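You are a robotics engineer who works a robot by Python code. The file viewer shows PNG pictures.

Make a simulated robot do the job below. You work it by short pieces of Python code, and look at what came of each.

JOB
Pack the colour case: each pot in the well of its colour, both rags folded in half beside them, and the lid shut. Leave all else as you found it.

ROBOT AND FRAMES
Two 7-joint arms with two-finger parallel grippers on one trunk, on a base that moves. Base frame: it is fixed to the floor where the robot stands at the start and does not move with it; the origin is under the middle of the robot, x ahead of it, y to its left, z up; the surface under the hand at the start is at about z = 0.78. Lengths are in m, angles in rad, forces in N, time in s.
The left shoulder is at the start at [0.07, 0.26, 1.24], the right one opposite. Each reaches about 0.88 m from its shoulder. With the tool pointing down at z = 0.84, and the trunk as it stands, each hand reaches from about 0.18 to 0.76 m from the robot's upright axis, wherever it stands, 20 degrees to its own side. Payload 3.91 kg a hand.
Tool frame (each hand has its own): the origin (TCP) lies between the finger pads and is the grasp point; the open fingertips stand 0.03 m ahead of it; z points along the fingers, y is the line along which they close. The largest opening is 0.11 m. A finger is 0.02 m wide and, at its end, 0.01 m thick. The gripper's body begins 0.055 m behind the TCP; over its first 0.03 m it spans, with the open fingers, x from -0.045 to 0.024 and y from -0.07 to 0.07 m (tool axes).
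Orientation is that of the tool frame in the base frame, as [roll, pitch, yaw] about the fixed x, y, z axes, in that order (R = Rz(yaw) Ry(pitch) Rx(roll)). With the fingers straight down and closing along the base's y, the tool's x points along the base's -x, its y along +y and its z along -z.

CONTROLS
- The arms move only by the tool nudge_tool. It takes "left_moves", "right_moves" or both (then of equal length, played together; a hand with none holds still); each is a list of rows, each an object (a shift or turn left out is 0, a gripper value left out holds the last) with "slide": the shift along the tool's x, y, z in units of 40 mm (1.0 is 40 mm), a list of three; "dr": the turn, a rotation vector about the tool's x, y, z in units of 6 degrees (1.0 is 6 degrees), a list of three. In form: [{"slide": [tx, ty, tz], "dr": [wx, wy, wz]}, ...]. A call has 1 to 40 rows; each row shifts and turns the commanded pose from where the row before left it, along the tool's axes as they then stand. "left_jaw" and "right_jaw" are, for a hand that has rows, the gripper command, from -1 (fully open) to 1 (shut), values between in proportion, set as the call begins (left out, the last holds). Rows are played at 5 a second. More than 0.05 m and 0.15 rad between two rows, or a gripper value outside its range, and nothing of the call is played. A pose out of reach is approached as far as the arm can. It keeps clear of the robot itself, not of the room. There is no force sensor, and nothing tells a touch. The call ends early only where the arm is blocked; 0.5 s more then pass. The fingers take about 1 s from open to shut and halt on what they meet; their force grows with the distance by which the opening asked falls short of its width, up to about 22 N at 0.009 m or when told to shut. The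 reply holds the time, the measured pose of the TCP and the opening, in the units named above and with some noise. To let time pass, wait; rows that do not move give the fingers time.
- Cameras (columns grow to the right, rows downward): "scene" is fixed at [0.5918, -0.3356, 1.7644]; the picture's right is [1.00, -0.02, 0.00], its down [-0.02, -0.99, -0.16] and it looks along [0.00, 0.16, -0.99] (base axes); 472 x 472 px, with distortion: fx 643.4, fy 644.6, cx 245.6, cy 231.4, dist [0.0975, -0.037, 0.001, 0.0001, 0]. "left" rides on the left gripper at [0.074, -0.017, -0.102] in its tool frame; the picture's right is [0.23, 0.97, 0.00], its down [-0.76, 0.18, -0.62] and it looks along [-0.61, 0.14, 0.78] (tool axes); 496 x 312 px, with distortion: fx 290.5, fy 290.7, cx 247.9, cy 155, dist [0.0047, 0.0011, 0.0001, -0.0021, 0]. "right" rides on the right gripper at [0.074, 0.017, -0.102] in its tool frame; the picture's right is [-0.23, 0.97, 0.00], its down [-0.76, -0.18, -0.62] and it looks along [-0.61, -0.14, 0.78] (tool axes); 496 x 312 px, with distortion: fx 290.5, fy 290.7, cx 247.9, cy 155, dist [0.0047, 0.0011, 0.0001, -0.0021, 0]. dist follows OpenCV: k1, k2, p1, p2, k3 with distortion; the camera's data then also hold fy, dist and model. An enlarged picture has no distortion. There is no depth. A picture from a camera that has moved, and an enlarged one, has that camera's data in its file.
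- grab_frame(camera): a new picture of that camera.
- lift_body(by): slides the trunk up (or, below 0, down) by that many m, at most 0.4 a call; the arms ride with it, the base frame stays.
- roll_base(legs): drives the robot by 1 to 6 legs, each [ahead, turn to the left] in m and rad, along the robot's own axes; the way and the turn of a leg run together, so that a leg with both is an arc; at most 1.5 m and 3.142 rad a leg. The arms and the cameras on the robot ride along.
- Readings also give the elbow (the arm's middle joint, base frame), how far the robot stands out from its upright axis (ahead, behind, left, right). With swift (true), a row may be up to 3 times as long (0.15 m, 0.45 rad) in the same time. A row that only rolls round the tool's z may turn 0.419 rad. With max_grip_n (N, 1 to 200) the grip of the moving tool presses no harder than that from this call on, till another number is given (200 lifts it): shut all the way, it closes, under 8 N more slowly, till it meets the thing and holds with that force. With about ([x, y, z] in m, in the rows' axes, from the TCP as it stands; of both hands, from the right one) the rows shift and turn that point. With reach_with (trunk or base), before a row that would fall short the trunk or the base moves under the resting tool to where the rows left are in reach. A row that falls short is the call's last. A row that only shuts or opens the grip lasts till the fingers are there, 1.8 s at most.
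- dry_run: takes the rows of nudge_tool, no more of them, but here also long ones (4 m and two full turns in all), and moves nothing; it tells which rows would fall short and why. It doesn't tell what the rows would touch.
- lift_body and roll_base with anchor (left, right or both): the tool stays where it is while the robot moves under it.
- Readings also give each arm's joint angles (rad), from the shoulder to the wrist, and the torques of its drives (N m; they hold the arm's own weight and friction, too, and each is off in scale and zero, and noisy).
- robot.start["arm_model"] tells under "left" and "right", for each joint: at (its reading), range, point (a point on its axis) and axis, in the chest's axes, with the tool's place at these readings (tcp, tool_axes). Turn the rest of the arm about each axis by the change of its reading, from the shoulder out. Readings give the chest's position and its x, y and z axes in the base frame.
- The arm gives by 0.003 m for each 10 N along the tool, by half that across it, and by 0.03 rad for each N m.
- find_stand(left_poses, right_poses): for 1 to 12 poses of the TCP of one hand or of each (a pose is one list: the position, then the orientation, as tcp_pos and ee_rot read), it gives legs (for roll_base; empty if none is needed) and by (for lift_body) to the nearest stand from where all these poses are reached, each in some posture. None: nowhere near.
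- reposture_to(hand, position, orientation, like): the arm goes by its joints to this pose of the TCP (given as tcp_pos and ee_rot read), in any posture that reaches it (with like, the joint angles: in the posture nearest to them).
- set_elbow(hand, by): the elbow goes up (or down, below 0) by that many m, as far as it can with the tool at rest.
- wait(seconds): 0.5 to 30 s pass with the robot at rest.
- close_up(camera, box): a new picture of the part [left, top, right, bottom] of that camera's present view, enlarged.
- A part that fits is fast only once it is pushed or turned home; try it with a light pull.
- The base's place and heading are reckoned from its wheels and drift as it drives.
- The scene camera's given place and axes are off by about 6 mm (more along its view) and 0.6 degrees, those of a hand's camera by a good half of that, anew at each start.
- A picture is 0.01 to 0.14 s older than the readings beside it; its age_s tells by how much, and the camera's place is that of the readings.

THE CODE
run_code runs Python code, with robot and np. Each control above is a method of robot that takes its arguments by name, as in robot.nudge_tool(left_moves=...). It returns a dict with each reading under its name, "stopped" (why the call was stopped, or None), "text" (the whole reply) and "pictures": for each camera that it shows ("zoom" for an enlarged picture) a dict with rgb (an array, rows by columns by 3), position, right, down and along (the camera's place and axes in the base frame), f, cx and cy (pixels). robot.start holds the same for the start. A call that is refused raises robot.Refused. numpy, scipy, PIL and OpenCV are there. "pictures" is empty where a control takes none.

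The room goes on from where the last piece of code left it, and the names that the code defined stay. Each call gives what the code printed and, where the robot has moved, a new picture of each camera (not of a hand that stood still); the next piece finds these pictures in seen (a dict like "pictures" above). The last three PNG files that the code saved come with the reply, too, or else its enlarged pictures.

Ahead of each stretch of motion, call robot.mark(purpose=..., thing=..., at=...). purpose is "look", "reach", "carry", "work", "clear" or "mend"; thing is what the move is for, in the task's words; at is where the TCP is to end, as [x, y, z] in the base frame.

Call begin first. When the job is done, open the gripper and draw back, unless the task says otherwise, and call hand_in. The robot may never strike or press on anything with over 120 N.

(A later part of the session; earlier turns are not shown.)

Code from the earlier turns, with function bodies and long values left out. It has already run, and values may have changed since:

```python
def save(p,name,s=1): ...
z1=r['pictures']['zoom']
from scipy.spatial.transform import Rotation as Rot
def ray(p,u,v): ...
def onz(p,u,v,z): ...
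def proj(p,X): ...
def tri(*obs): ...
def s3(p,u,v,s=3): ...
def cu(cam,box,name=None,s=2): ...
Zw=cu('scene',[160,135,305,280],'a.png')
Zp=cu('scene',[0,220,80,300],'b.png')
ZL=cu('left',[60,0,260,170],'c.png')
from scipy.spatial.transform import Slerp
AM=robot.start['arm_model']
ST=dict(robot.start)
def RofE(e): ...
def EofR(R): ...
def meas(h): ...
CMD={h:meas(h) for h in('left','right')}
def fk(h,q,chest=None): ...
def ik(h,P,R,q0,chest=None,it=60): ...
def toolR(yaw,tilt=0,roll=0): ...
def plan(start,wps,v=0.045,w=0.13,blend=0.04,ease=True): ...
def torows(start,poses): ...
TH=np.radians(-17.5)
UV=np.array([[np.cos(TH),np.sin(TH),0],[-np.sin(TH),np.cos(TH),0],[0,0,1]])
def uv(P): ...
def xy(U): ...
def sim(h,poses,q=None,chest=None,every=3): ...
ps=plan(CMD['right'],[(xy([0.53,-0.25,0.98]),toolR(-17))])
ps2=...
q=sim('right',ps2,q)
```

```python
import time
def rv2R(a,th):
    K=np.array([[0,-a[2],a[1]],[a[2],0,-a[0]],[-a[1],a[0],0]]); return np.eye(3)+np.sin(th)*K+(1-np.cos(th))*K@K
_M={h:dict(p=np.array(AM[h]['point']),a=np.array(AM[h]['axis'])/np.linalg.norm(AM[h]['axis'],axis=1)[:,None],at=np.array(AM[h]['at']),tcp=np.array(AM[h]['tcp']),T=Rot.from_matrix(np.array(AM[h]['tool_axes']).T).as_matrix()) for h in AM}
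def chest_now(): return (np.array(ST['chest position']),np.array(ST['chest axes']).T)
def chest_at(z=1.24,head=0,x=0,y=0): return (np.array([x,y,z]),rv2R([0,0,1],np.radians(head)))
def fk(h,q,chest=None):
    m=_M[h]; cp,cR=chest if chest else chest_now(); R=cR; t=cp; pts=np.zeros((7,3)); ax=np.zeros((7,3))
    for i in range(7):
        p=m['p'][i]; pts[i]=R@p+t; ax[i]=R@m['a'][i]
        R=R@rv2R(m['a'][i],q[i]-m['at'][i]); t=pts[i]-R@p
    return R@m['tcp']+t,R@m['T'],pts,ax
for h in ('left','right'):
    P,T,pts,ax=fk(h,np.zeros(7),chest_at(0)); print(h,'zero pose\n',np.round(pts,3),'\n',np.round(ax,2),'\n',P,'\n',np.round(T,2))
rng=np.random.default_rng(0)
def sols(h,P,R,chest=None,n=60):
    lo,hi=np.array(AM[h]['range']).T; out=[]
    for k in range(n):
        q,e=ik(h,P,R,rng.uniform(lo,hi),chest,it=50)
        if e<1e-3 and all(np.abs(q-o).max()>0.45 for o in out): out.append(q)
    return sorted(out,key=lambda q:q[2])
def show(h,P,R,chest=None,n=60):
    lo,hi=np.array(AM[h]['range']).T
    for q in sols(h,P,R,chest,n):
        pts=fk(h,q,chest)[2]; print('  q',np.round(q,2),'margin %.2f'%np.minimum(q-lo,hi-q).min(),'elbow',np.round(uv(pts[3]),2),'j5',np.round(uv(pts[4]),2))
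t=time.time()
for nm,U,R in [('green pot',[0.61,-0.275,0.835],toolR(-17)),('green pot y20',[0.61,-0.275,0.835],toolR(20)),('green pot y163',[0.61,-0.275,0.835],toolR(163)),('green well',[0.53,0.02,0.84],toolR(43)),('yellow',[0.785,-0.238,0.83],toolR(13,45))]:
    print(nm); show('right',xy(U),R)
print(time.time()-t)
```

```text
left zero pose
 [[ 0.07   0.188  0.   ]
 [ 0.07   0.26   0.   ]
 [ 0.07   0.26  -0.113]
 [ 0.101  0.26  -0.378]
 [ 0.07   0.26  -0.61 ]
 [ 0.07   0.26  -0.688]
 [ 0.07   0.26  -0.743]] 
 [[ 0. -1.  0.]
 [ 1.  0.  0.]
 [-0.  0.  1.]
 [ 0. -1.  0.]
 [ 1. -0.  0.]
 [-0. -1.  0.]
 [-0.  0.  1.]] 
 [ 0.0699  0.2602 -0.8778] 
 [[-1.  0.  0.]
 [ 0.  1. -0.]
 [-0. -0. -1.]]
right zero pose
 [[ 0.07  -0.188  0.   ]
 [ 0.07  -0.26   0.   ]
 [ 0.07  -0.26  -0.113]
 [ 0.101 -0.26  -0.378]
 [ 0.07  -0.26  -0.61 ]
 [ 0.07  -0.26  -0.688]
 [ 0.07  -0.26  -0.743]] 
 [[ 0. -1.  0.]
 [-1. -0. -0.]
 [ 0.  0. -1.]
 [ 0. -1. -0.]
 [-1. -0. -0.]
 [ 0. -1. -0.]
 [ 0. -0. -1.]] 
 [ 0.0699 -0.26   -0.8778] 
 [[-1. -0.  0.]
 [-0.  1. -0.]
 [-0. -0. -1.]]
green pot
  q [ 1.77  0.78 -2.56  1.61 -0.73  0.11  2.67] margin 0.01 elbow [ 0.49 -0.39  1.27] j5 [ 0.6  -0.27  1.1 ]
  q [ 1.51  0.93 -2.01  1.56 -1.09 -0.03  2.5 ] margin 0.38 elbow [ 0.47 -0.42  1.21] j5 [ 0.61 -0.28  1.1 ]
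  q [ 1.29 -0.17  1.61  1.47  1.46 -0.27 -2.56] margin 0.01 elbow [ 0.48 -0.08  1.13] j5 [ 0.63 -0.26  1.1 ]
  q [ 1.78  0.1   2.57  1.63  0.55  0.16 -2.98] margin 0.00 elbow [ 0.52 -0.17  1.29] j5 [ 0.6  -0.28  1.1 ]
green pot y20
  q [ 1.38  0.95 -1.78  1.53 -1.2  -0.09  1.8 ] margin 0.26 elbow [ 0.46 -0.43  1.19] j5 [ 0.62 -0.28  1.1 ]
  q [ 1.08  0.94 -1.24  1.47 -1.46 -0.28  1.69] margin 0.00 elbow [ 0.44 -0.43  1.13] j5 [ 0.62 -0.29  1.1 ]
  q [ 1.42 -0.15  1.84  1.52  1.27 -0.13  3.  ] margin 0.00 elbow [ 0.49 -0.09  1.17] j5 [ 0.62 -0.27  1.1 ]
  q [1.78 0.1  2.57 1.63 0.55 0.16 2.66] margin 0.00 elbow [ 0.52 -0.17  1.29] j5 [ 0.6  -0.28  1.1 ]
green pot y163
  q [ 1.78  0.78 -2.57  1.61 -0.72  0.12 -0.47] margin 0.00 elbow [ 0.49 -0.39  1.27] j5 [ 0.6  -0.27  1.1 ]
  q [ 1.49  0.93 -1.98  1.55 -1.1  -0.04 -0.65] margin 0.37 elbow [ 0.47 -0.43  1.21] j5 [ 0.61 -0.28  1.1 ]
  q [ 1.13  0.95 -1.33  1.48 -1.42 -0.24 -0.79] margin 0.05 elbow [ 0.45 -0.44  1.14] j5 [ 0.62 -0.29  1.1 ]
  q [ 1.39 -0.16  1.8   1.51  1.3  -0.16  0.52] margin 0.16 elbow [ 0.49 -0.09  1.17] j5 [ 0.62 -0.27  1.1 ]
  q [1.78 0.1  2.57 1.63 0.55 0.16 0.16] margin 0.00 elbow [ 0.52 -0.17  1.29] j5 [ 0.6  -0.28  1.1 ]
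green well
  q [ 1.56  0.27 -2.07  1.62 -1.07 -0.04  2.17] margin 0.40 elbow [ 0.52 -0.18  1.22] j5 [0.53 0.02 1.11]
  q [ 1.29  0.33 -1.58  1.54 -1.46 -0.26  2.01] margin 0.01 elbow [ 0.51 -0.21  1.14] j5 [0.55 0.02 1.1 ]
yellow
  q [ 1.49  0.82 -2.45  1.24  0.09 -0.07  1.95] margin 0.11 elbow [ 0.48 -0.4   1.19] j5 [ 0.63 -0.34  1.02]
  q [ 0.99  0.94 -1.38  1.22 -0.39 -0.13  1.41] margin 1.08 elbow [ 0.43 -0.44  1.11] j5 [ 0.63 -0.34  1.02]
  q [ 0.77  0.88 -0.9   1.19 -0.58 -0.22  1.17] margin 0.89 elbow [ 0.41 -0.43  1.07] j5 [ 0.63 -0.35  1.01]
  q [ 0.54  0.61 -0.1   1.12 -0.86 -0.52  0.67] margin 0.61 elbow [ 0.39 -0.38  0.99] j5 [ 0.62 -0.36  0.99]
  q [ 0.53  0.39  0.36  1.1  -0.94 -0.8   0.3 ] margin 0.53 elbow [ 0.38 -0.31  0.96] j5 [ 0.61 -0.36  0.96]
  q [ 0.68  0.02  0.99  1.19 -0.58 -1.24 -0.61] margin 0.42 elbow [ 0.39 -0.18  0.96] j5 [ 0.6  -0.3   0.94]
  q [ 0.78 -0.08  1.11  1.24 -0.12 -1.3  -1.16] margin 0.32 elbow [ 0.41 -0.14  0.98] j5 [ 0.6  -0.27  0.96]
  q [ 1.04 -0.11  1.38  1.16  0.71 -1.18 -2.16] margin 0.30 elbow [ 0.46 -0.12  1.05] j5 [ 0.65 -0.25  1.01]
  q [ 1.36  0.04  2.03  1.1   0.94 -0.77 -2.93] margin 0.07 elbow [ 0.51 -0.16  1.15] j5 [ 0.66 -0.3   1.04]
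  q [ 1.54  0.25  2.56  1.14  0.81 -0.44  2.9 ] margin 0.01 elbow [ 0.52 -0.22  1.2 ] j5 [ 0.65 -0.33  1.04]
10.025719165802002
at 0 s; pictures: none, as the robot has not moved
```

```python
def logR(R):
    w=np.array([R[2,1]-R[1,2],R[0,2]-R[2,0],R[1,0]-R[0,1]])/2; s=np.linalg.norm(w); c=(np.trace(R)-1)/2
    if s<1e-6: return w if c>0 else Rot.from_matrix(R).as_rotvec()
    return w/s*np.arctan2(s,c)
def ikf(h,P,R,q0,chest,fix=2,it=40):
    q=np.array(q0,float); idx=[i for i in range(7) if i!=fix]
    for k in range(it):
        p,T,pts,ax=fk(h,q,chest); e=np.r_[P-p,0.3*logR(R@T.T)]
        if np.linalg.norm(e)<2e-4: break
        J=np.vstack([np.cross(ax,p-pts).T,0.3*ax.T])[:,idx]
        dq=J.T@np.linalg.solve(J@J.T+1e-4*np.eye(6),e); q[idx]+=dq*min(1,0.4/np.abs(dq).max())
    return (q+np.pi)%(2*np.pi)-np.pi,np.linalg.norm(e)
def fam(h,P,R,chest=None,q3s=(-1.2,-0.8,-0.4,0,0.4,0.8),pr=True):
    lo,hi=np.array(AM[h]['range']).T; out=[]
    for q3 in q3s:
        q,e=ikf(h,P,R,[0.5,0.2,q3,1.3,0,-1.2,0],chest); pts=fk(h,q,chest)[2]; m=np.minimum(q-lo,hi-q).min()
        if e<1e-3 and m>0:
            out.append(q)
            if pr: print('  q',np.round(q,2),'margin %.2f'%m,'elbow',np.round(uv(pts[3]),2),'j5',np.round(uv(pts[4]),2))
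    return out
for cz in (1.24,1.36):
  print('=== chest',cz)
  for nm,U,R in [('green pot',[0.61,-0.275,0.835],toolR(-17)),('green pot t30',[0.61,-0.275,0.835],toolR(-17,30)),('green well',[0.53,0.02,0.84],toolR(0)),('green well hi',[0.53,0.02,0.92],toolR(0)),('green well t30',[0.53,0.02,0.92],toolR(0,30)),('yellow',[0.785,-0.238,0.83],toolR(13,45)),('white',[0.32,-0.115,0.835],toolR(0)),('white hi',[0.32,-0.115,0.92],toolR(0))]:
    print(nm); fam('right',xy(U),R,chest_at(cz))
```

```text
=== chest 1.24
green pot
green pot t30
  q [ 0.83  1.13 -1.2   1.9  -0.95 -0.78  2.31] margin 0.52 elbow [ 0.38 -0.5   1.12] j5 [ 0.52 -0.32  1.07]
  q [ 0.57  1.06 -0.8   1.89 -1.09 -0.83  2.22] margin 0.38 elbow [ 0.36 -0.49  1.08] j5 [ 0.52 -0.32  1.06]
  q [ 0.36  0.92 -0.4   1.87 -1.27 -0.92  2.11] margin 0.19 elbow [ 0.34 -0.47  1.03] j5 [ 0.52 -0.33  1.06]
  q [ 0.18  0.02  0.4   1.93  0.36 -1.58 -0.47] margin 0.42 elbow [ 0.24 -0.22  0.87] j5 [ 0.46 -0.24  0.96]
  q [ 0.29 -0.1   0.8   1.92 -0.73 -1.59  0.19] margin 0.30 elbow [ 0.26 -0.17  0.88] j5 [ 0.45 -0.29  0.96]
green well
green well hi
green well t30
  q [ 0.47  0.27 -0.8   2.1   0.48 -1.9   0.37] margin 0.11 elbow [ 0.35 -0.25  0.92] j5 [ 0.4  -0.05  1.03]
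  q [ 0.31  0.05 -0.4   2.11 -0.13 -1.89  0.53] margin 0.11 elbow [ 0.28 -0.19  0.89] j5 [ 0.41 -0.06  1.03]
  q [ 0.26 -0.26  0.    2.09 -0.79 -1.92  0.69] margin 0.09 elbow [ 0.23 -0.1   0.89] j5 [ 0.42 -0.06  1.03]
yellow
  q [ 0.91  0.92 -1.2   1.21 -0.46 -0.16  1.32] margin 1.00 elbow [ 0.43 -0.44  1.09] j5 [ 0.63 -0.35  1.02]
  q [ 0.73  0.85 -0.8   1.18 -0.62 -0.25  1.11] margin 0.85 elbow [ 0.41 -0.43  1.06] j5 [ 0.63 -0.35  1.01]
  q [ 0.6   0.73 -0.4   1.15 -0.76 -0.38  0.88] margin 0.70 elbow [ 0.4  -0.4   1.02] j5 [ 0.63 -0.36  1.  ]
  q [ 0.53  0.57  0.    1.11 -0.89 -0.58  0.6 ] margin 0.58 elbow [ 0.39 -0.36  0.98] j5 [ 0.62 -0.36  0.99]
  q [ 0.54  0.37  0.4   1.1  -0.94 -0.83  0.26] margin 0.53 elbow [ 0.38 -0.31  0.96] j5 [ 0.61 -0.36  0.96]
  q [ 0.61  0.14  0.8   1.13 -0.81 -1.11 -0.22] margin 0.55 elbow [ 0.39 -0.23  0.95] j5 [ 0.6  -0.33  0.94]
white
white hi
=== chest 1.36
green pot
  q [ 0.86  0.81 -1.2   1.16 -1.21 -0.35  2.06] margin 0.25 elbow [ 0.43 -0.4   1.18] j5 [ 0.62 -0.3   1.1 ]
  q [ 0.7   0.74 -0.8   1.11 -1.35 -0.57  1.92] margin 0.11 elbow [ 0.41 -0.39  1.15] j5 [ 0.62 -0.31  1.09]
  q [ 0.32  0.13  0.4   1.36 -0.04 -1.71 -0.08] margin 0.30 elbow [ 0.3  -0.24  1.01] j5 [ 0.53 -0.27  1.01]
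green pot t30
  q [ 0.58  1.   -1.2   1.61 -0.48 -0.76  1.91] margin 0.90 elbow [ 0.36 -0.47  1.17] j5 [ 0.5  -0.33  1.06]
  q [ 0.34  0.92 -0.8   1.61 -0.55 -0.81  1.71] margin 0.91 elbow [ 0.33 -0.47  1.13] j5 [ 0.5  -0.33  1.05]
  q [ 0.14  0.77 -0.4   1.6  -0.62 -0.9   1.45] margin 0.85 elbow [ 0.29 -0.45  1.09] j5 [ 0.49 -0.34  1.04]
  q [ 0.03  0.51  0.    1.6  -0.62 -1.02  1.05] margin 0.84 elbow [ 0.24 -0.39  1.03] j5 [ 0.47 -0.33  1.02]
  q [ 0.05  0.14  0.4   1.62 -0.4  -1.16  0.33] margin 0.54 elbow [ 0.21 -0.28  0.99] j5 [ 0.44 -0.3   0.99]
  q [ 0.29 -0.24  0.8   1.62  0.3  -1.18 -0.85] margin 0.16 elbow [ 0.25 -0.12  1.01] j5 [ 0.46 -0.22  1.  ]
green well
  q [ 0.9   0.25 -1.2   1.16 -1.43 -0.65  2.31] margin 0.04 elbow [ 0.45 -0.2   1.14] j5 [ 0.57 -0.    1.09]
  q [ 0.33 -0.06 -0.4   1.39  0.47 -1.74 -0.07] margin 0.27 elbow [ 0.28 -0.15  1.01] j5 [0.46 0.   1.02]
  q [ 0.35 -0.14  0.    1.34 -0.8  -1.75  0.84] margin 0.26 elbow [ 0.28 -0.13  1.02] j5 [ 0.5  -0.05  1.02]
green well hi
  q [ 0.37 -0.02 -0.4   1.61  0.31 -1.98  0.1 ] margin 0.02 elbow [ 0.29 -0.16  1.02] j5 [ 0.46 -0.01  1.08]
  q [ 0.34 -0.21  0.    1.6  -0.5  -2.    0.53] margin 0.01 elbow [ 0.27 -0.11  1.02] j5 [ 0.48 -0.03  1.08]
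green well t30
  q [ 0.84  0.4  -1.2   1.77 -1.45 -1.13  2.63] margin 0.02 elbow [ 0.44 -0.26  1.13] j5 [ 0.48 -0.03  1.14]
  q [ 0.25  0.16 -0.4   1.85 -0.8  -1.52  1.23] margin 0.48 elbow [ 0.27 -0.24  1.  ] j5 [ 0.44 -0.09  1.07]
yellow
  q [ 0.78  0.68 -1.2   0.74 -0.29  0.06  1.14] margin 0.70 elbow [ 0.43 -0.36  1.15] j5 [ 0.62 -0.33  1.02]
  q [ 0.69  0.63 -0.8   0.7  -0.45 -0.02  0.83] margin 0.66 elbow [ 0.42 -0.36  1.13] j5 [ 0.62 -0.34  1.02]
  q [ 0.62  0.54 -0.4   0.65 -0.57 -0.15  0.5 ] margin 0.62 elbow [ 0.41 -0.34  1.11] j5 [ 0.62 -0.34  1.01]
  q [ 0.59  0.45  0.    0.62 -0.64 -0.33  0.17] margin 0.59 elbow [ 0.4  -0.32  1.09] j5 [ 0.61 -0.34  1.  ]
  q [ 0.58  0.33  0.4   0.62 -0.63 -0.54 -0.19] margin 0.59 elbow [ 0.39 -0.29  1.08] j5 [ 0.6  -0.34  0.98]
  q [ 0.61  0.19  0.8   0.68 -0.51 -0.76 -0.62] margin 0.60 elbow [ 0.39 -0.25  1.07] j5 [ 0.59 -0.32  0.97]
white
  q [-0.14  0.4  -0.8   2.11  0.85 -1.8   0.03] margin 0.21 elbow [ 0.16 -0.35  1.  ] j5 [ 0.25 -0.14  1.01]
  q [-0.31  0.19 -0.4   2.12  0.25 -1.77  0.19] margin 0.24 elbow [ 0.08 -0.31  1.  ] j5 [ 0.25 -0.15  1.01]
  q [-0.36 -0.09  0.    2.12 -0.42 -1.78  0.38] margin 0.23 elbow [ 0.04 -0.23  1.  ] j5 [ 0.26 -0.16  1.01]
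  q [-0.27 -0.37  0.4   2.1  -1.06 -1.82  0.56] margin 0.03 elbow [ 0.04 -0.13  1.01] j5 [ 0.27 -0.17  1.01]
white hi
at 0 s; pictures: none, as the robot has not moved
```

```python
ps=plan(CMD['right'],[(xy([0.53,-0.22,0.98]),toolR(15))])
r=robot.dry_run(right_moves=torows(CMD['right'],ps)); print({k:v for k,v in r.items() if k!='pictures'})
def pose6(U,R): return list(map(float,np.r_[xy(U),EofR(R)]))
for h,U,R in [('left',[0.778,0.161,0.83],toolR(-17-30,40)),('left',[0.778,0.161,0.83],toolR(-17-15,50)),('right',[0.778,0.161,0.83],toolR(-17-15,45)),('right',[0.785,-0.238,0.83],toolR(13,35))]:
    r=robot.find_stand(**{h+'_poses':[pose6(U,R)]}); print(h,r['text'])
```

```text
{'stopped': None, 'text': 'every row is in reach', 'every row is in reach': ''}
left legs: [[0.0, -0.785], [0.1061, 0.0], [0.0, 0.524]]
by: -0.1
left legs: [[0.0, -0.524]]
by: -0.1
right legs: [[0.0, 0.524]]
by: -0.1
right legs: []
by: -0.2
at 0 s; pictures: scene
```

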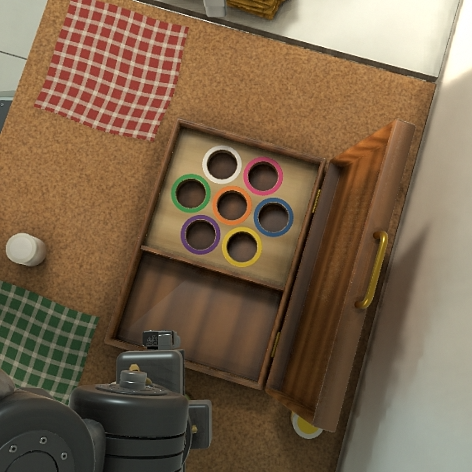

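```python
def jpath(h,q0,q1,chest,n=11):
    for s in np.linspace(0,1,n):
        q=np.array(q0)*(1-s)+np.array(q1)*s; P,T,pts,ax=fk(h,q,chest)
        cam=P+T@np.array([0.074,0,-0.102])
        print('%.1f'%s,'tcp',np.round(uv(P),2),'wrist',np.round(uv(pts[5]),2),'elbow',np.round(uv(pts[3]),2),'cam',np.round(uv(cam),2),'toolz',np.round(uv(T[:,2]),1))
q0=np.array(ST['right_joint angles'])
for cz,U,R in [(1.38,[0.52,-0.22,1.0],toolR(-17,25)),(1.38,[0.34,-0.13,0.97],toolR(0,20))]:
    qs=fam('right',xy(U),R,chest_at(cz),q3s=(-0.4,-0.2,0,0.2,0.4,0.6))
    if qs: jpath('right',q0,qs[len(qs)//2],chest_at(cz))
```

```text
q [ 0.05  0.55 -0.4   2.23  0.96 -1.83 -0.09] margin 0.17 elbow [ 0.24 -0.39  1.05] j5 [ 0.38 -0.21  1.12]
  q [-0.    0.41 -0.2   2.24  0.7  -1.82 -0.06] margin 0.18 elbow [ 0.22 -0.36  1.03] j5 [ 0.38 -0.22  1.12]
  q [-0.02  0.25  0.    2.24  0.42 -1.82 -0.03] margin 0.19 elbow [ 0.19 -0.31  1.01] j5 [ 0.38 -0.22  1.12]
  q [-0.01  0.08  0.2   2.24  0.12 -1.81  0.01] margin 0.19 elbow [ 0.18 -0.25  1.  ] j5 [ 0.38 -0.22  1.12]
  q [ 0.04 -0.09  0.4   2.24 -0.18 -1.81  0.04] margin 0.19 elbow [ 0.18 -0.19  1.  ] j5 [ 0.38 -0.22  1.12]
  q [ 0.12 -0.22  0.6   2.24 -0.46 -1.82  0.07] margin 0.18 elbow [ 0.19 -0.14  1.01] j5 [ 0.38 -0.23  1.12]
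0.0 tcp [ 0.61 -0.23  1.32] wrist [ 0.61 -0.23  1.51] elbow [ 0.37 -0.17  1.68] cam [ 0.54 -0.26  1.42] toolz [ 0. -0. -1.]
0.1 tcp [ 0.61 -0.35  1.23] wrist [ 0.61 -0.31  1.42] elbow [ 0.44 -0.16  1.61] cam [ 0.54 -0.36  1.34] toolz [ 0.  -0.2 -1. ]
0.2 tcp [ 0.58 -0.47  1.19] wrist [ 0.58 -0.38  1.35] elbow [ 0.48 -0.15  1.54] cam [ 0.52 -0.46  1.3 ] toolz [ 0.  -0.5 -0.9]
0.3 tcp [ 0.55 -0.57  1.2 ] wrist [ 0.55 -0.43  1.33] elbow [ 0.51 -0.15  1.45] cam [ 0.5  -0.53  1.32] toolz [ 0.  -0.8 -0.6]
0.4 tcp [ 0.54 -0.63  1.26] wrist [ 0.52 -0.46  1.33] elbow [ 0.52 -0.15  1.36] cam [ 0.51 -0.57  1.36] toolz [ 0.1 -0.9 -0.4]
0.5 tcp [ 0.56 -0.64  1.32] wrist [ 0.5  -0.46  1.34] elbow [ 0.5  -0.16  1.27] cam [ 0.55 -0.54  1.4 ] toolz [ 0.3 -0.9 -0.1]
0.6 tcp [ 0.61 -0.59  1.35] wrist [ 0.5  -0.44  1.34] elbow [ 0.47 -0.17  1.19] cam [ 0.59 -0.47  1.4 ] toolz [ 0.6 -0.8  0. ]
0.7 tcp [ 0.66 -0.5   1.33] wrist [ 0.51 -0.4   1.33] elbow [ 0.42 -0.19  1.12] cam [ 0.62 -0.38  1.33] toolz [ 0.8 -0.6 -0. ]
0.8 tcp [ 0.68 -0.39  1.24] wrist [ 0.51 -0.34  1.29] elbow [ 0.35 -0.21  1.06] cam [ 0.6  -0.3   1.23] toolz [ 0.9 -0.3 -0.3]
0.9 tcp [ 0.63 -0.29  1.12] wrist [ 0.49 -0.28  1.24] elbow [ 0.27 -0.23  1.02] cam [ 0.52 -0.24  1.13] toolz [ 0.8 -0.1 -0.6]
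1.0 tcp [ 0.52 -0.22  1.  ] wrist [ 0.44 -0.22  1.17] elbow [ 0.18 -0.25  1.  ] cam [ 0.41 -0.22  1.06] toolz [ 0.4  0.  -0.9]
at 0 s; pictures: none, as the robot has not moved
```

```python
def O(yaw,tilt=0,spin=0,roll=0):
    "yaw in table axes (deg), tilt of the fingers ahead, spin about tool z (180: camera on top)"
    return toolR(yaw+np.degrees(TH),tilt,roll)@rv2R([0,0,1],np.radians(spin))
def W(u,v,z,yaw,tilt=0,spin=0,roll=0): return (xy([u,v,z]),O(yaw,tilt,spin,roll))
def ik(h,P,R,q0,chest=None,it=40):
    q=np.array(q0,float); lo,hi=np.array(AM[h]['range']).T
    for k in range(it):
        p,T,pts,ax=fk(h,q,chest)
        e=np.r_[P-p,0.3*logR(R@T.T)]
        if np.linalg.norm(e)<2e-4: break
        J=np.vstack([np.cross(ax,p-pts).T,0.3*ax.T]); free=np.ones(7,bool)
        for _ in range(4):
            Jf=J*free; dq=Jf.T@np.linalg.solve(Jf@Jf.T+1e-4*np.eye(6),e)
            bad=free&(((dq>0)&(q>hi-1e-4))|((dq<0)&(q<lo+1e-4)))
            if not bad.any(): break
            free&=~bad
        dq*=min(1,0.2/(np.abs(dq).max()+1e-9)); q=np.clip(q+dq,lo,hi)
    return q,np.linalg.norm(e)
def dry(h,wps,start=None):
    start=start or CMD[h]
    return robot.dry_run(**{h+'_moves':torows(start,wps)})['text']
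def simw(h,wps,chest=None,q=None,start=None):
    q=np.array(ST[h+'_joint angles']) if q is None else q; s=start or CMD[h]
    for w in wps:
        em=0; vm=9
        for P,R in plan(s,[w],ease=False):
            q,e=ik(h,P,R,q,chest); em=max(em,e); pts=fk(h,q,chest)[2]; vm=min(vm,uv(pts[3])[1])
        print(np.round(uv(w[0]),3),'q',np.round(q,2),'err %.3f'%em,'elbow',np.round(uv(pts[3]),2),'(vmin %.2f)'%vm,'wrist',np.round(uv(pts[5]),2)); s=w
    return q
wps=[W(0.59,-0.20,1.12,15,12,-90),W(0.58,-0.25,0.99,12,30,-180),W(0.61,-0.275,0.835,12,30,-180),W(0.61,-0.27,0.91,20,30,-180),W(0.53,0.02,0.90,60,30,-180),W(0.53,0.02,0.84,60,30,-180),W(0.53,0.02,0.90,60,30,-180),
W(0.66,-0.27,0.93,30,40,-180),W(0.785,-0.238,0.83,30,40,-180),W(0.66,-0.27,0.91,30,40,-180),W(0.62,-0.03,0.90,60,40,-180),W(0.62,-0.03,0.84,60,40,-180)]
simw('right',wps); print(dry('right',wps))
```

```text
[ 0.59 -0.2   1.12] q [ 2.46 -0.2   2.43  2.04  0.68  0.32  1.49] err 0.000 elbow [ 0.37 -0.1   1.52] (vmin -0.16) wrist [ 0.55 -0.21  1.31]
[ 0.58 -0.25  0.99] q [ 2.14  0.02  2.42  2.26  0.78 -0.48 -0.4 ] err 0.000 elbow [ 0.47 -0.15  1.42] (vmin -0.15) wrist [ 0.49 -0.27  1.15]
[ 0.61  -0.275  0.835] q [ 1.73  0.13  2.54  1.9   0.71 -0.63 -0.27] err 0.000 elbow [ 0.52 -0.18  1.27] (vmin -0.18) wrist [ 0.52 -0.29  1.  ]
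[ 0.61 -0.27  0.91] q [ 1.91  0.14  2.44  2.02  0.86 -0.49 -0.52] err 0.000 elbow [ 0.51 -0.19  1.34] (vmin -0.19) wrist [ 0.52 -0.3   1.07]
[0.53 0.02 0.9 ] q [ 1.86 -0.4   2.57  2.    1.06 -0.5  -0.73] err 0.029 elbow [0.44 0.   1.32] (vmin -0.16) wrist [ 0.5  -0.09  1.06]
[0.53 0.02 0.84] q [ 1.7  -0.4   2.57  1.88  1.   -0.57 -0.66] err 0.028 elbow [0.44 0.01 1.26] (vmin 0.01) wrist [ 0.5  -0.09  1.  ]
[0.53 0.02 0.9 ] q [ 1.86 -0.4   2.57  2.    1.06 -0.5  -0.73] err 0.029 elbow [0.44 0.   1.32] (vmin 0.00) wrist [ 0.5  -0.09  1.06]
[ 0.66 -0.27  0.93] q [ 1.85  0.19  2.35  1.84  1.13 -0.5  -0.7 ] err 0.003 elbow [ 0.52 -0.21  1.32] (vmin -0.21) wrist [ 0.55 -0.33  1.08]
[ 0.785 -0.238  0.83 ] q [ 1.55  0.22  2.51  1.12  0.79 -0.35 -0.16] err 0.000 elbow [ 0.52 -0.21  1.21] (vmin -0.21) wrist [ 0.68 -0.3   0.98]
[ 0.66 -0.27  0.91] q [ 1.78  0.19  2.34  1.81  1.15 -0.54 -0.68] err 0.000 elbow [ 0.52 -0.2   1.3 ] (vmin -0.20) wrist [ 0.55 -0.33  1.06]
[ 0.62 -0.03  0.9 ] q [ 1.79 -0.22  2.51  1.78  1.12 -0.5  -0.75] err 0.000 elbow [ 0.48 -0.05  1.3 ] (vmin -0.18) wrist [ 0.56 -0.14  1.05]
[ 0.62 -0.03  0.84] q [ 1.65 -0.2   2.54  1.66  1.05 -0.56 -0.72] err 0.000 elbow [ 0.49 -0.06  1.25] (vmin -0.06) wrist [ 0.56 -0.14  0.99]
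right hand would fall short: row 5, 6, 7 (row 5: joint 2, 3 at its end (1 is at the shoulder); short by 0.047 m and 0.105 rad; another posture of the arm reaches the last pose; with reach_with the robot looks for a place from which the rows are in reach)
at 0 s; pictures: scene
```

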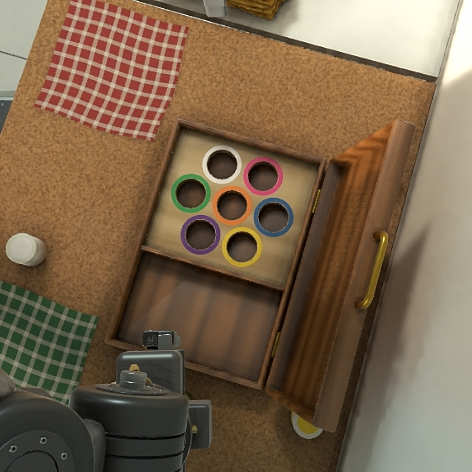

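```python
PICS=[]
def upd(r):
    for k,v in r.items():
        if k not in('pictures','text','stopped'): ST[k]=v
    return r
def brief(r,hs=('left','right')):
    print('stopped:',r['stopped'],'t',ST['time'],'chest',ST['chest position'])
    for h in hs:
        P,R=meas(h); print(h,'uv',np.round(uv(P),4),'dP(mm)',np.round(uv(P-CMD[h][0])*1000,1),'dR(deg)',np.round(np.degrees(uv(logR(R@CMD[h][1].T))),2),'w',ST[h+'_grip_width'],'\n   q',ST[h+'_joint angles'],'elbow',np.round(uv(ST[h+'_elbow']),3),'tq',ST[h+'_joint torques'])
def jaw(w): return float(np.clip(1-2*w/0.11,-1,1))
def play(h,poses,w=None,quiet=False,**kw):
    rows=torows(CMD[h],poses); a={h+'_moves':rows}
    if w is not None: a[h+'_jaw']=jaw(w)
    r=upd(robot.nudge_tool(**a,**kw)); CMD[h]=poses[-1]
    if not quiet or r['stopped']: brief(r,(h,))
    if r['stopped']: print(r['text']); CMD[h]=meas(h); raise RuntimeError('stopped')
    return r
def go(h,wps,w=None,v=0.045,wr=0.13,blend=0.04,quiet=False,**kw):
    return play(h,plan(CMD[h],wps,v,wr,blend),w,quiet,**kw)
def mark(p,t,U): robot.mark(purpose=p,thing=t,at=[float(a) for a in xy(U)])
def snap(cam,name=None,s=3):
    r=robot.grab_frame(camera=cam); p=r['pictures'][cam]; p['cam']=cam; PICS.append(p)
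    if name: save(p,name,s)
    return p
wps=[W(0.60,-0.19,1.13,12,15,-90),W(0.58,-0.245,0.99,5,40,-180)]
q=simw('right',wps); print(dry('right',wps))
q=simw('right',[W(0.61,-0.275,0.825,5,40,-180)],q=q,start=wps[-1])
for cz in (1.36,1.42):
    simw('right',[W(0.53,0.02,0.88,70,40,-180),W(0.53,0.02,0.83,70,40,-180),W(0.565,0.075,0.88,80,40,-180),W(0.565,0.075,0.83,80,40,-180)],chest=chest_at(cz),q=q,start=W(0.61,-0.275,0.825+cz-1.24,5,40,-180))
mark('reach','green pot',[0.58,-0.245,0.99])
r=go('right',wps,wr=0.145); print(r['text'])
R1=snap('right','a.png'); S1=snap('scene','b.png')
```

```text
[ 0.6  -0.19  1.13] q [ 2.47 -0.22  2.44  2.04  0.67  0.29  1.56] err 0.000 elbow [ 0.36 -0.09  1.52] (vmin -0.16) wrist [ 0.55 -0.2   1.31]
[ 0.58  -0.245  0.99 ] q [ 2.11  0.04  2.5   2.34  0.75 -0.79 -0.35] err 0.000 elbow [ 0.48 -0.16  1.41] (vmin -0.16) wrist [ 0.46 -0.26  1.14]
every row is in reach
[ 0.61  -0.275  0.825] q [ 1.64  0.09  2.57  1.93  0.66 -0.93 -0.12] err 0.000 elbow [ 0.52 -0.16  1.24] (vmin -0.17) wrist [ 0.49 -0.29  0.97]
[0.53 0.02 0.88] q [ 1.46 -0.33  2.56  1.65  1.06 -0.7  -0.86] err 0.000 elbow [ 0.45 -0.02  1.29] (vmin -0.15) wrist [ 0.49 -0.09  1.03]
[0.53 0.02 0.83] q [ 1.34 -0.3   2.57  1.49  0.97 -0.71 -0.77] err 0.000 elbow [ 0.45 -0.03  1.25] (vmin -0.03) wrist [ 0.49 -0.09  0.98]
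[0.565 0.075 0.88 ] q [ 1.44 -0.36  2.52  1.37  1.01 -0.51 -0.73] err 0.000 elbow [ 0.45 -0.01  1.29] (vmin -0.02) wrist [ 0.54 -0.05  1.03]
[0.565 0.075 0.83 ] q [ 1.32 -0.31  2.54  1.2   0.93 -0.49 -0.67] err 0.000 elbow [ 0.45 -0.03  1.25] (vmin -0.03) wrist [ 0.54 -0.05  0.98]
[0.53 0.02 0.88] q [ 1.31 -0.3   2.55  1.45  0.95 -0.71 -0.74] err 0.000 elbow [ 0.45 -0.03  1.3 ] (vmin -0.15) wrist [ 0.49 -0.09  1.03]
[0.53 0.02 0.83] q [ 1.19 -0.26  2.57  1.26  0.84 -0.68 -0.65] err 0.000 elbow [ 0.44 -0.05  1.26] (vmin -0.05) wrist [ 0.49 -0.09  0.98]
[0.565 0.075 0.88 ] q [ 1.29 -0.31  2.51  1.16  0.92 -0.5  -0.64] err 0.000 elbow [ 0.44 -0.03  1.29] (vmin -0.04) wrist [ 0.54 -0.05  1.03]
[0.565 0.075 0.83 ] q [ 1.15 -0.25  2.52  0.93  0.83 -0.44 -0.57] err 0.000 elbow [ 0.43 -0.05  1.25] (vmin -0.05) wrist [ 0.54 -0.05  0.98]
stopped: None t 5.0 chest [0.0002, 0.0001, 1.2404]
right uv [ 0.5807 -0.2453  0.9899] dP(mm) [ 0.7 -0.3 -0.1] dR(deg) [-0.15 -0.12 -0.01] w 0.1099 
   q [1.969, -0.106, 2.265, 2.344, 1.065, -0.785, -0.368] elbow [ 0.482 -0.103  1.367] tq [20.26, -1.13, -3.6, -1.71, 0.5, -0.78, -0.02]
time: 5.0
left_tcp_pos: [0.565, 0.044, 1.1759]
left_ee_rot: [-3.141, -0.001, 3.14]
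left_grip_width: 0.11
left_joint angles: [2.128, -0.019, -1.909, 1.215, -1.459, 0.639, 2.744]
left_joint torques: [20.84, 4.83, 5.95, -3.66, 0.12, 0.23, 0.08]
left_elbow: [0.3956, 0.2204, 1.4331]
right_tcp_pos: [0.48, -0.4086, 0.9899]
right_ee_rot: [3.138, -0.7, -0.216]
right_grip_width: 0.1099
right_joint angles: [1.969, -0.106, 2.265, 2.344, 1.065, -0.785, -0.368]
right_joint torques: [20.26, -1.13, -3.6, -1.71, 0.5, -0.78, -0.02]
right_elbow: [0.4292, -0.2431, 1.3674]
right joints allow a turn about the tool's z of: [3.316, -2.618]
trunk travel left (down, up): [-0.75, 0.19]
robot x, y, heading: [0.0015, -0.001, 0.001]
stands out: [0.617, 0.284, 0.323, 0.479]
chest position: [0.0002, 0.0001, 1.2404]
chest axes: [[1.0, 0.0, 0.0], [0.0, 1.0, 0.0001], [0.0, -0.0001, 1.0]]
at 5 s; pictures: scene, right, a.png, b.png
```

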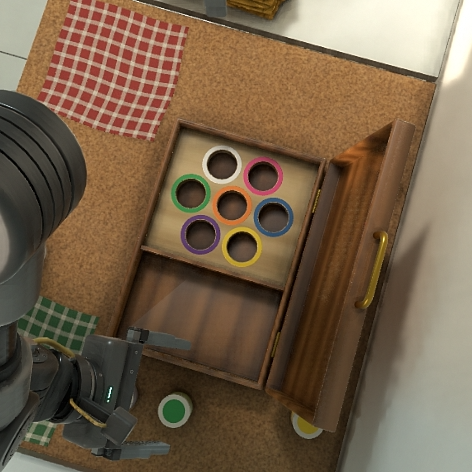

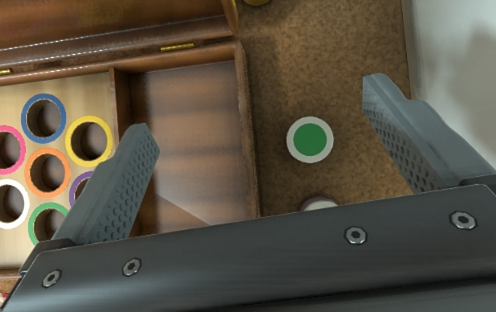

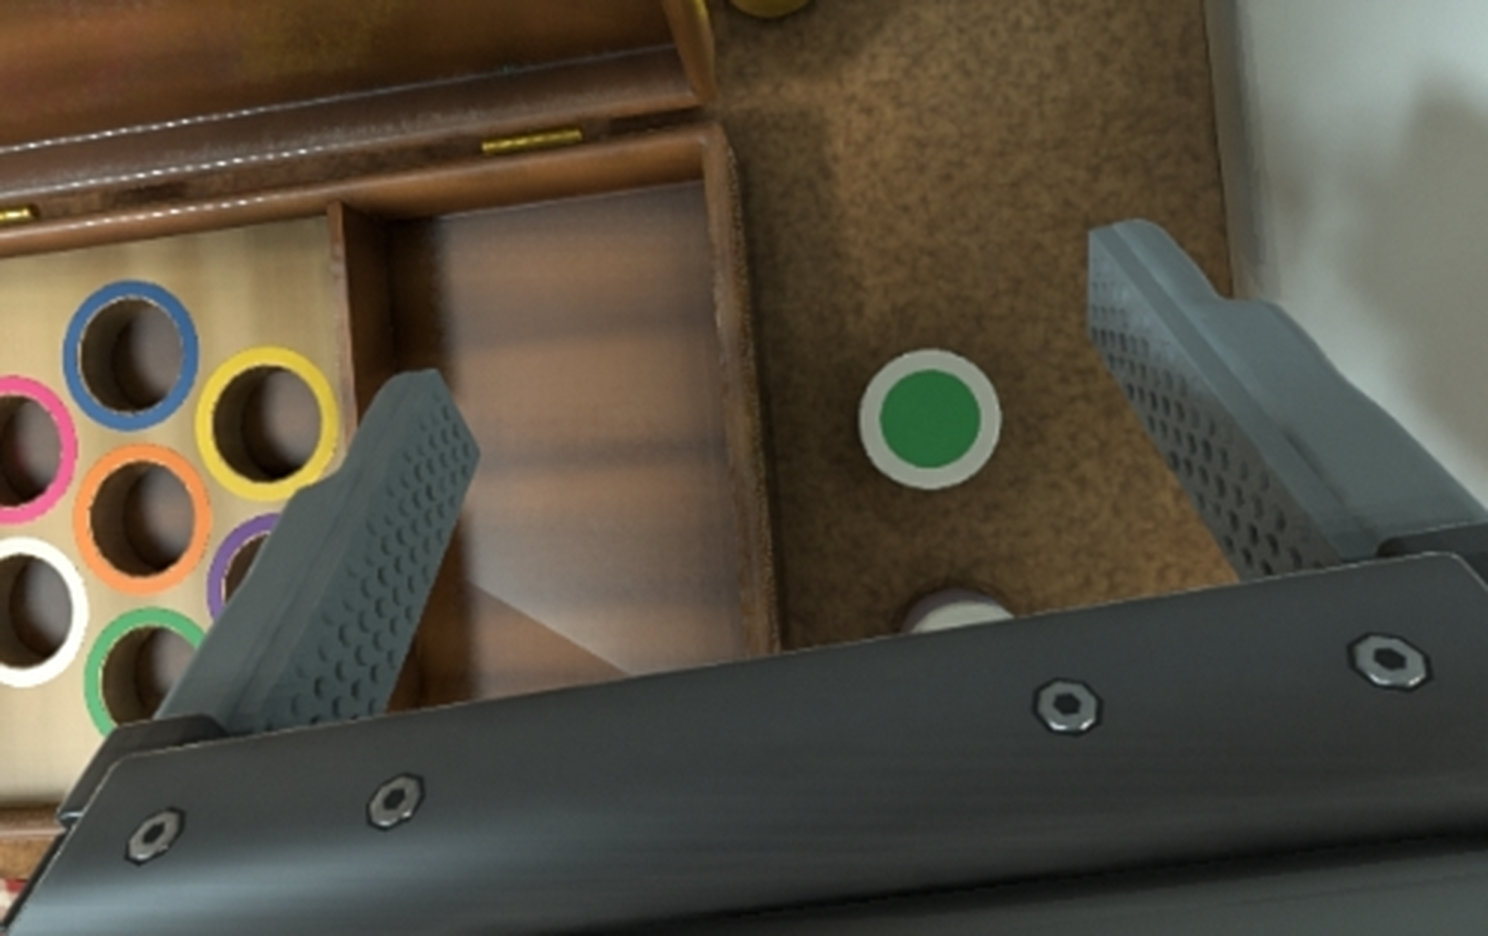

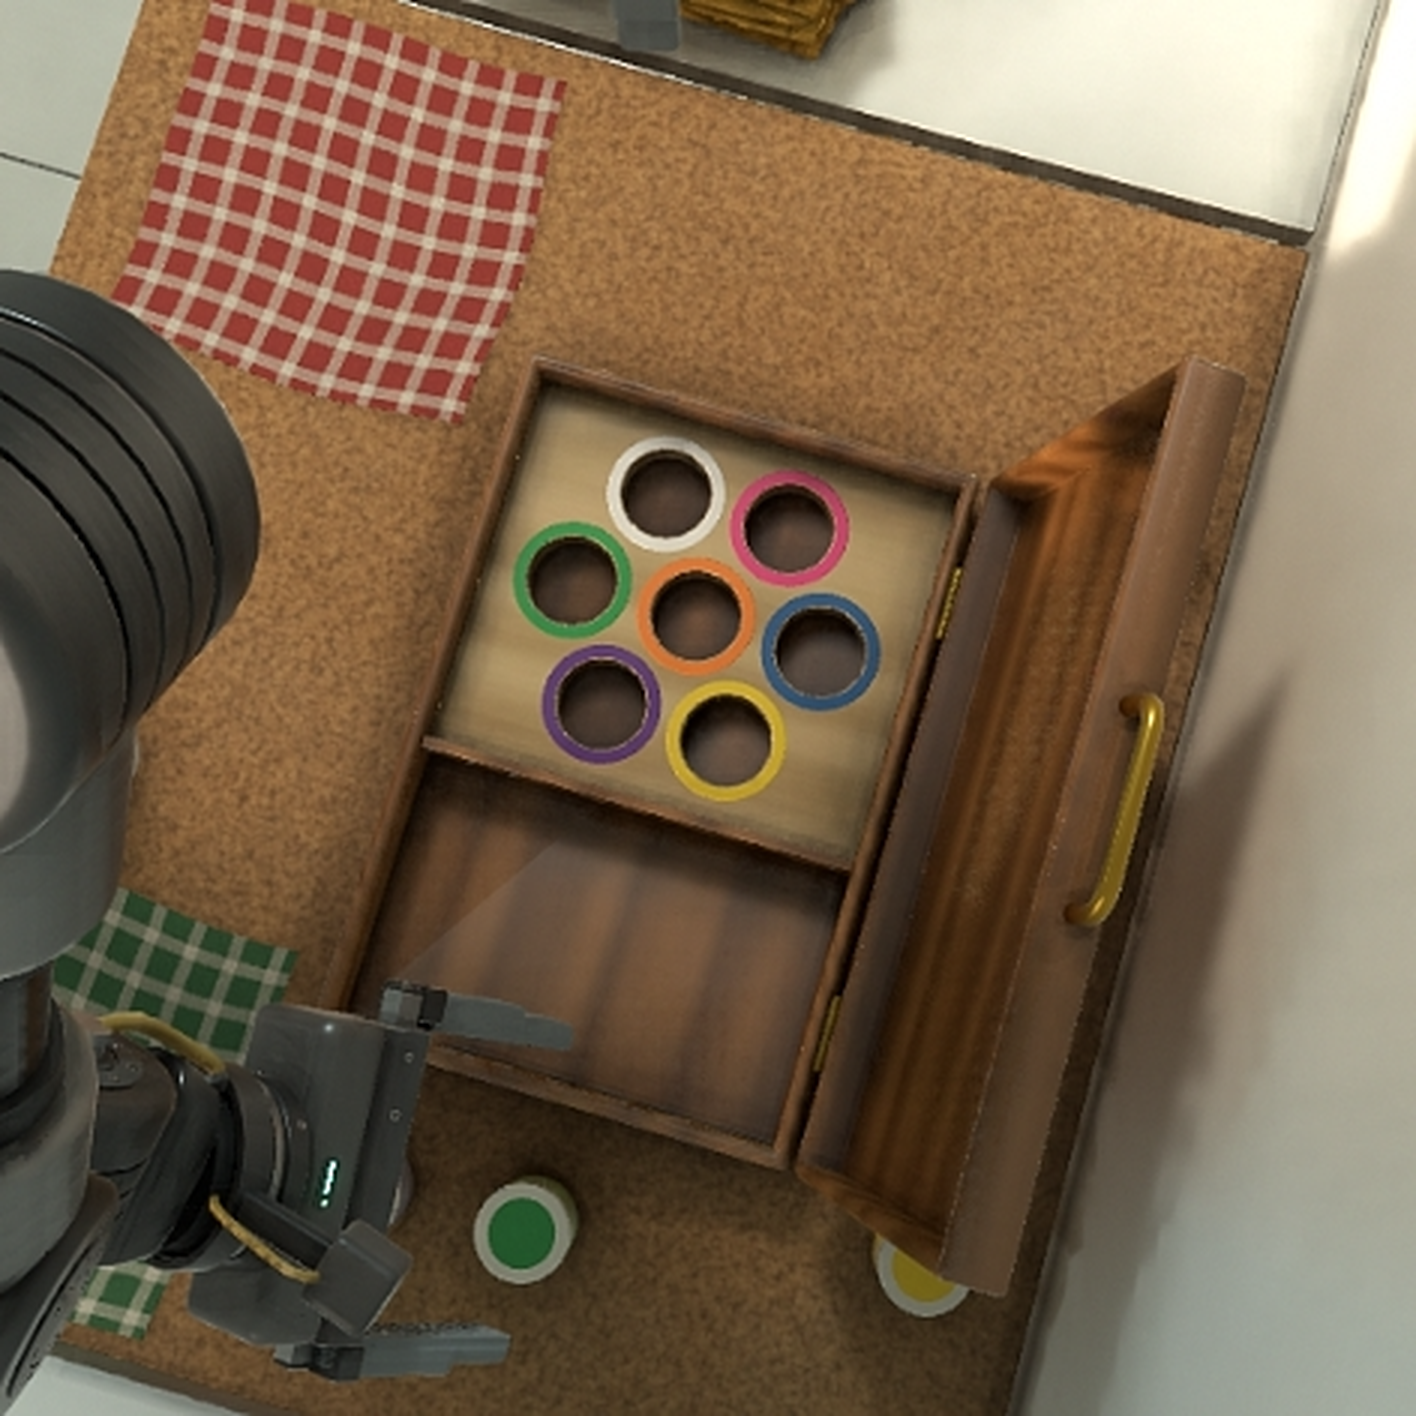

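```python
R1w=cu('right',[0,80,160,260],'a.png',3)
R1g=cu('right',[250,100,380,220],'b.png',3)
S1g=cu('scene',[90,310,230,470],'c.png',2)
```

```text
at 5 s; pictures: a.png, b.png, c.png
```

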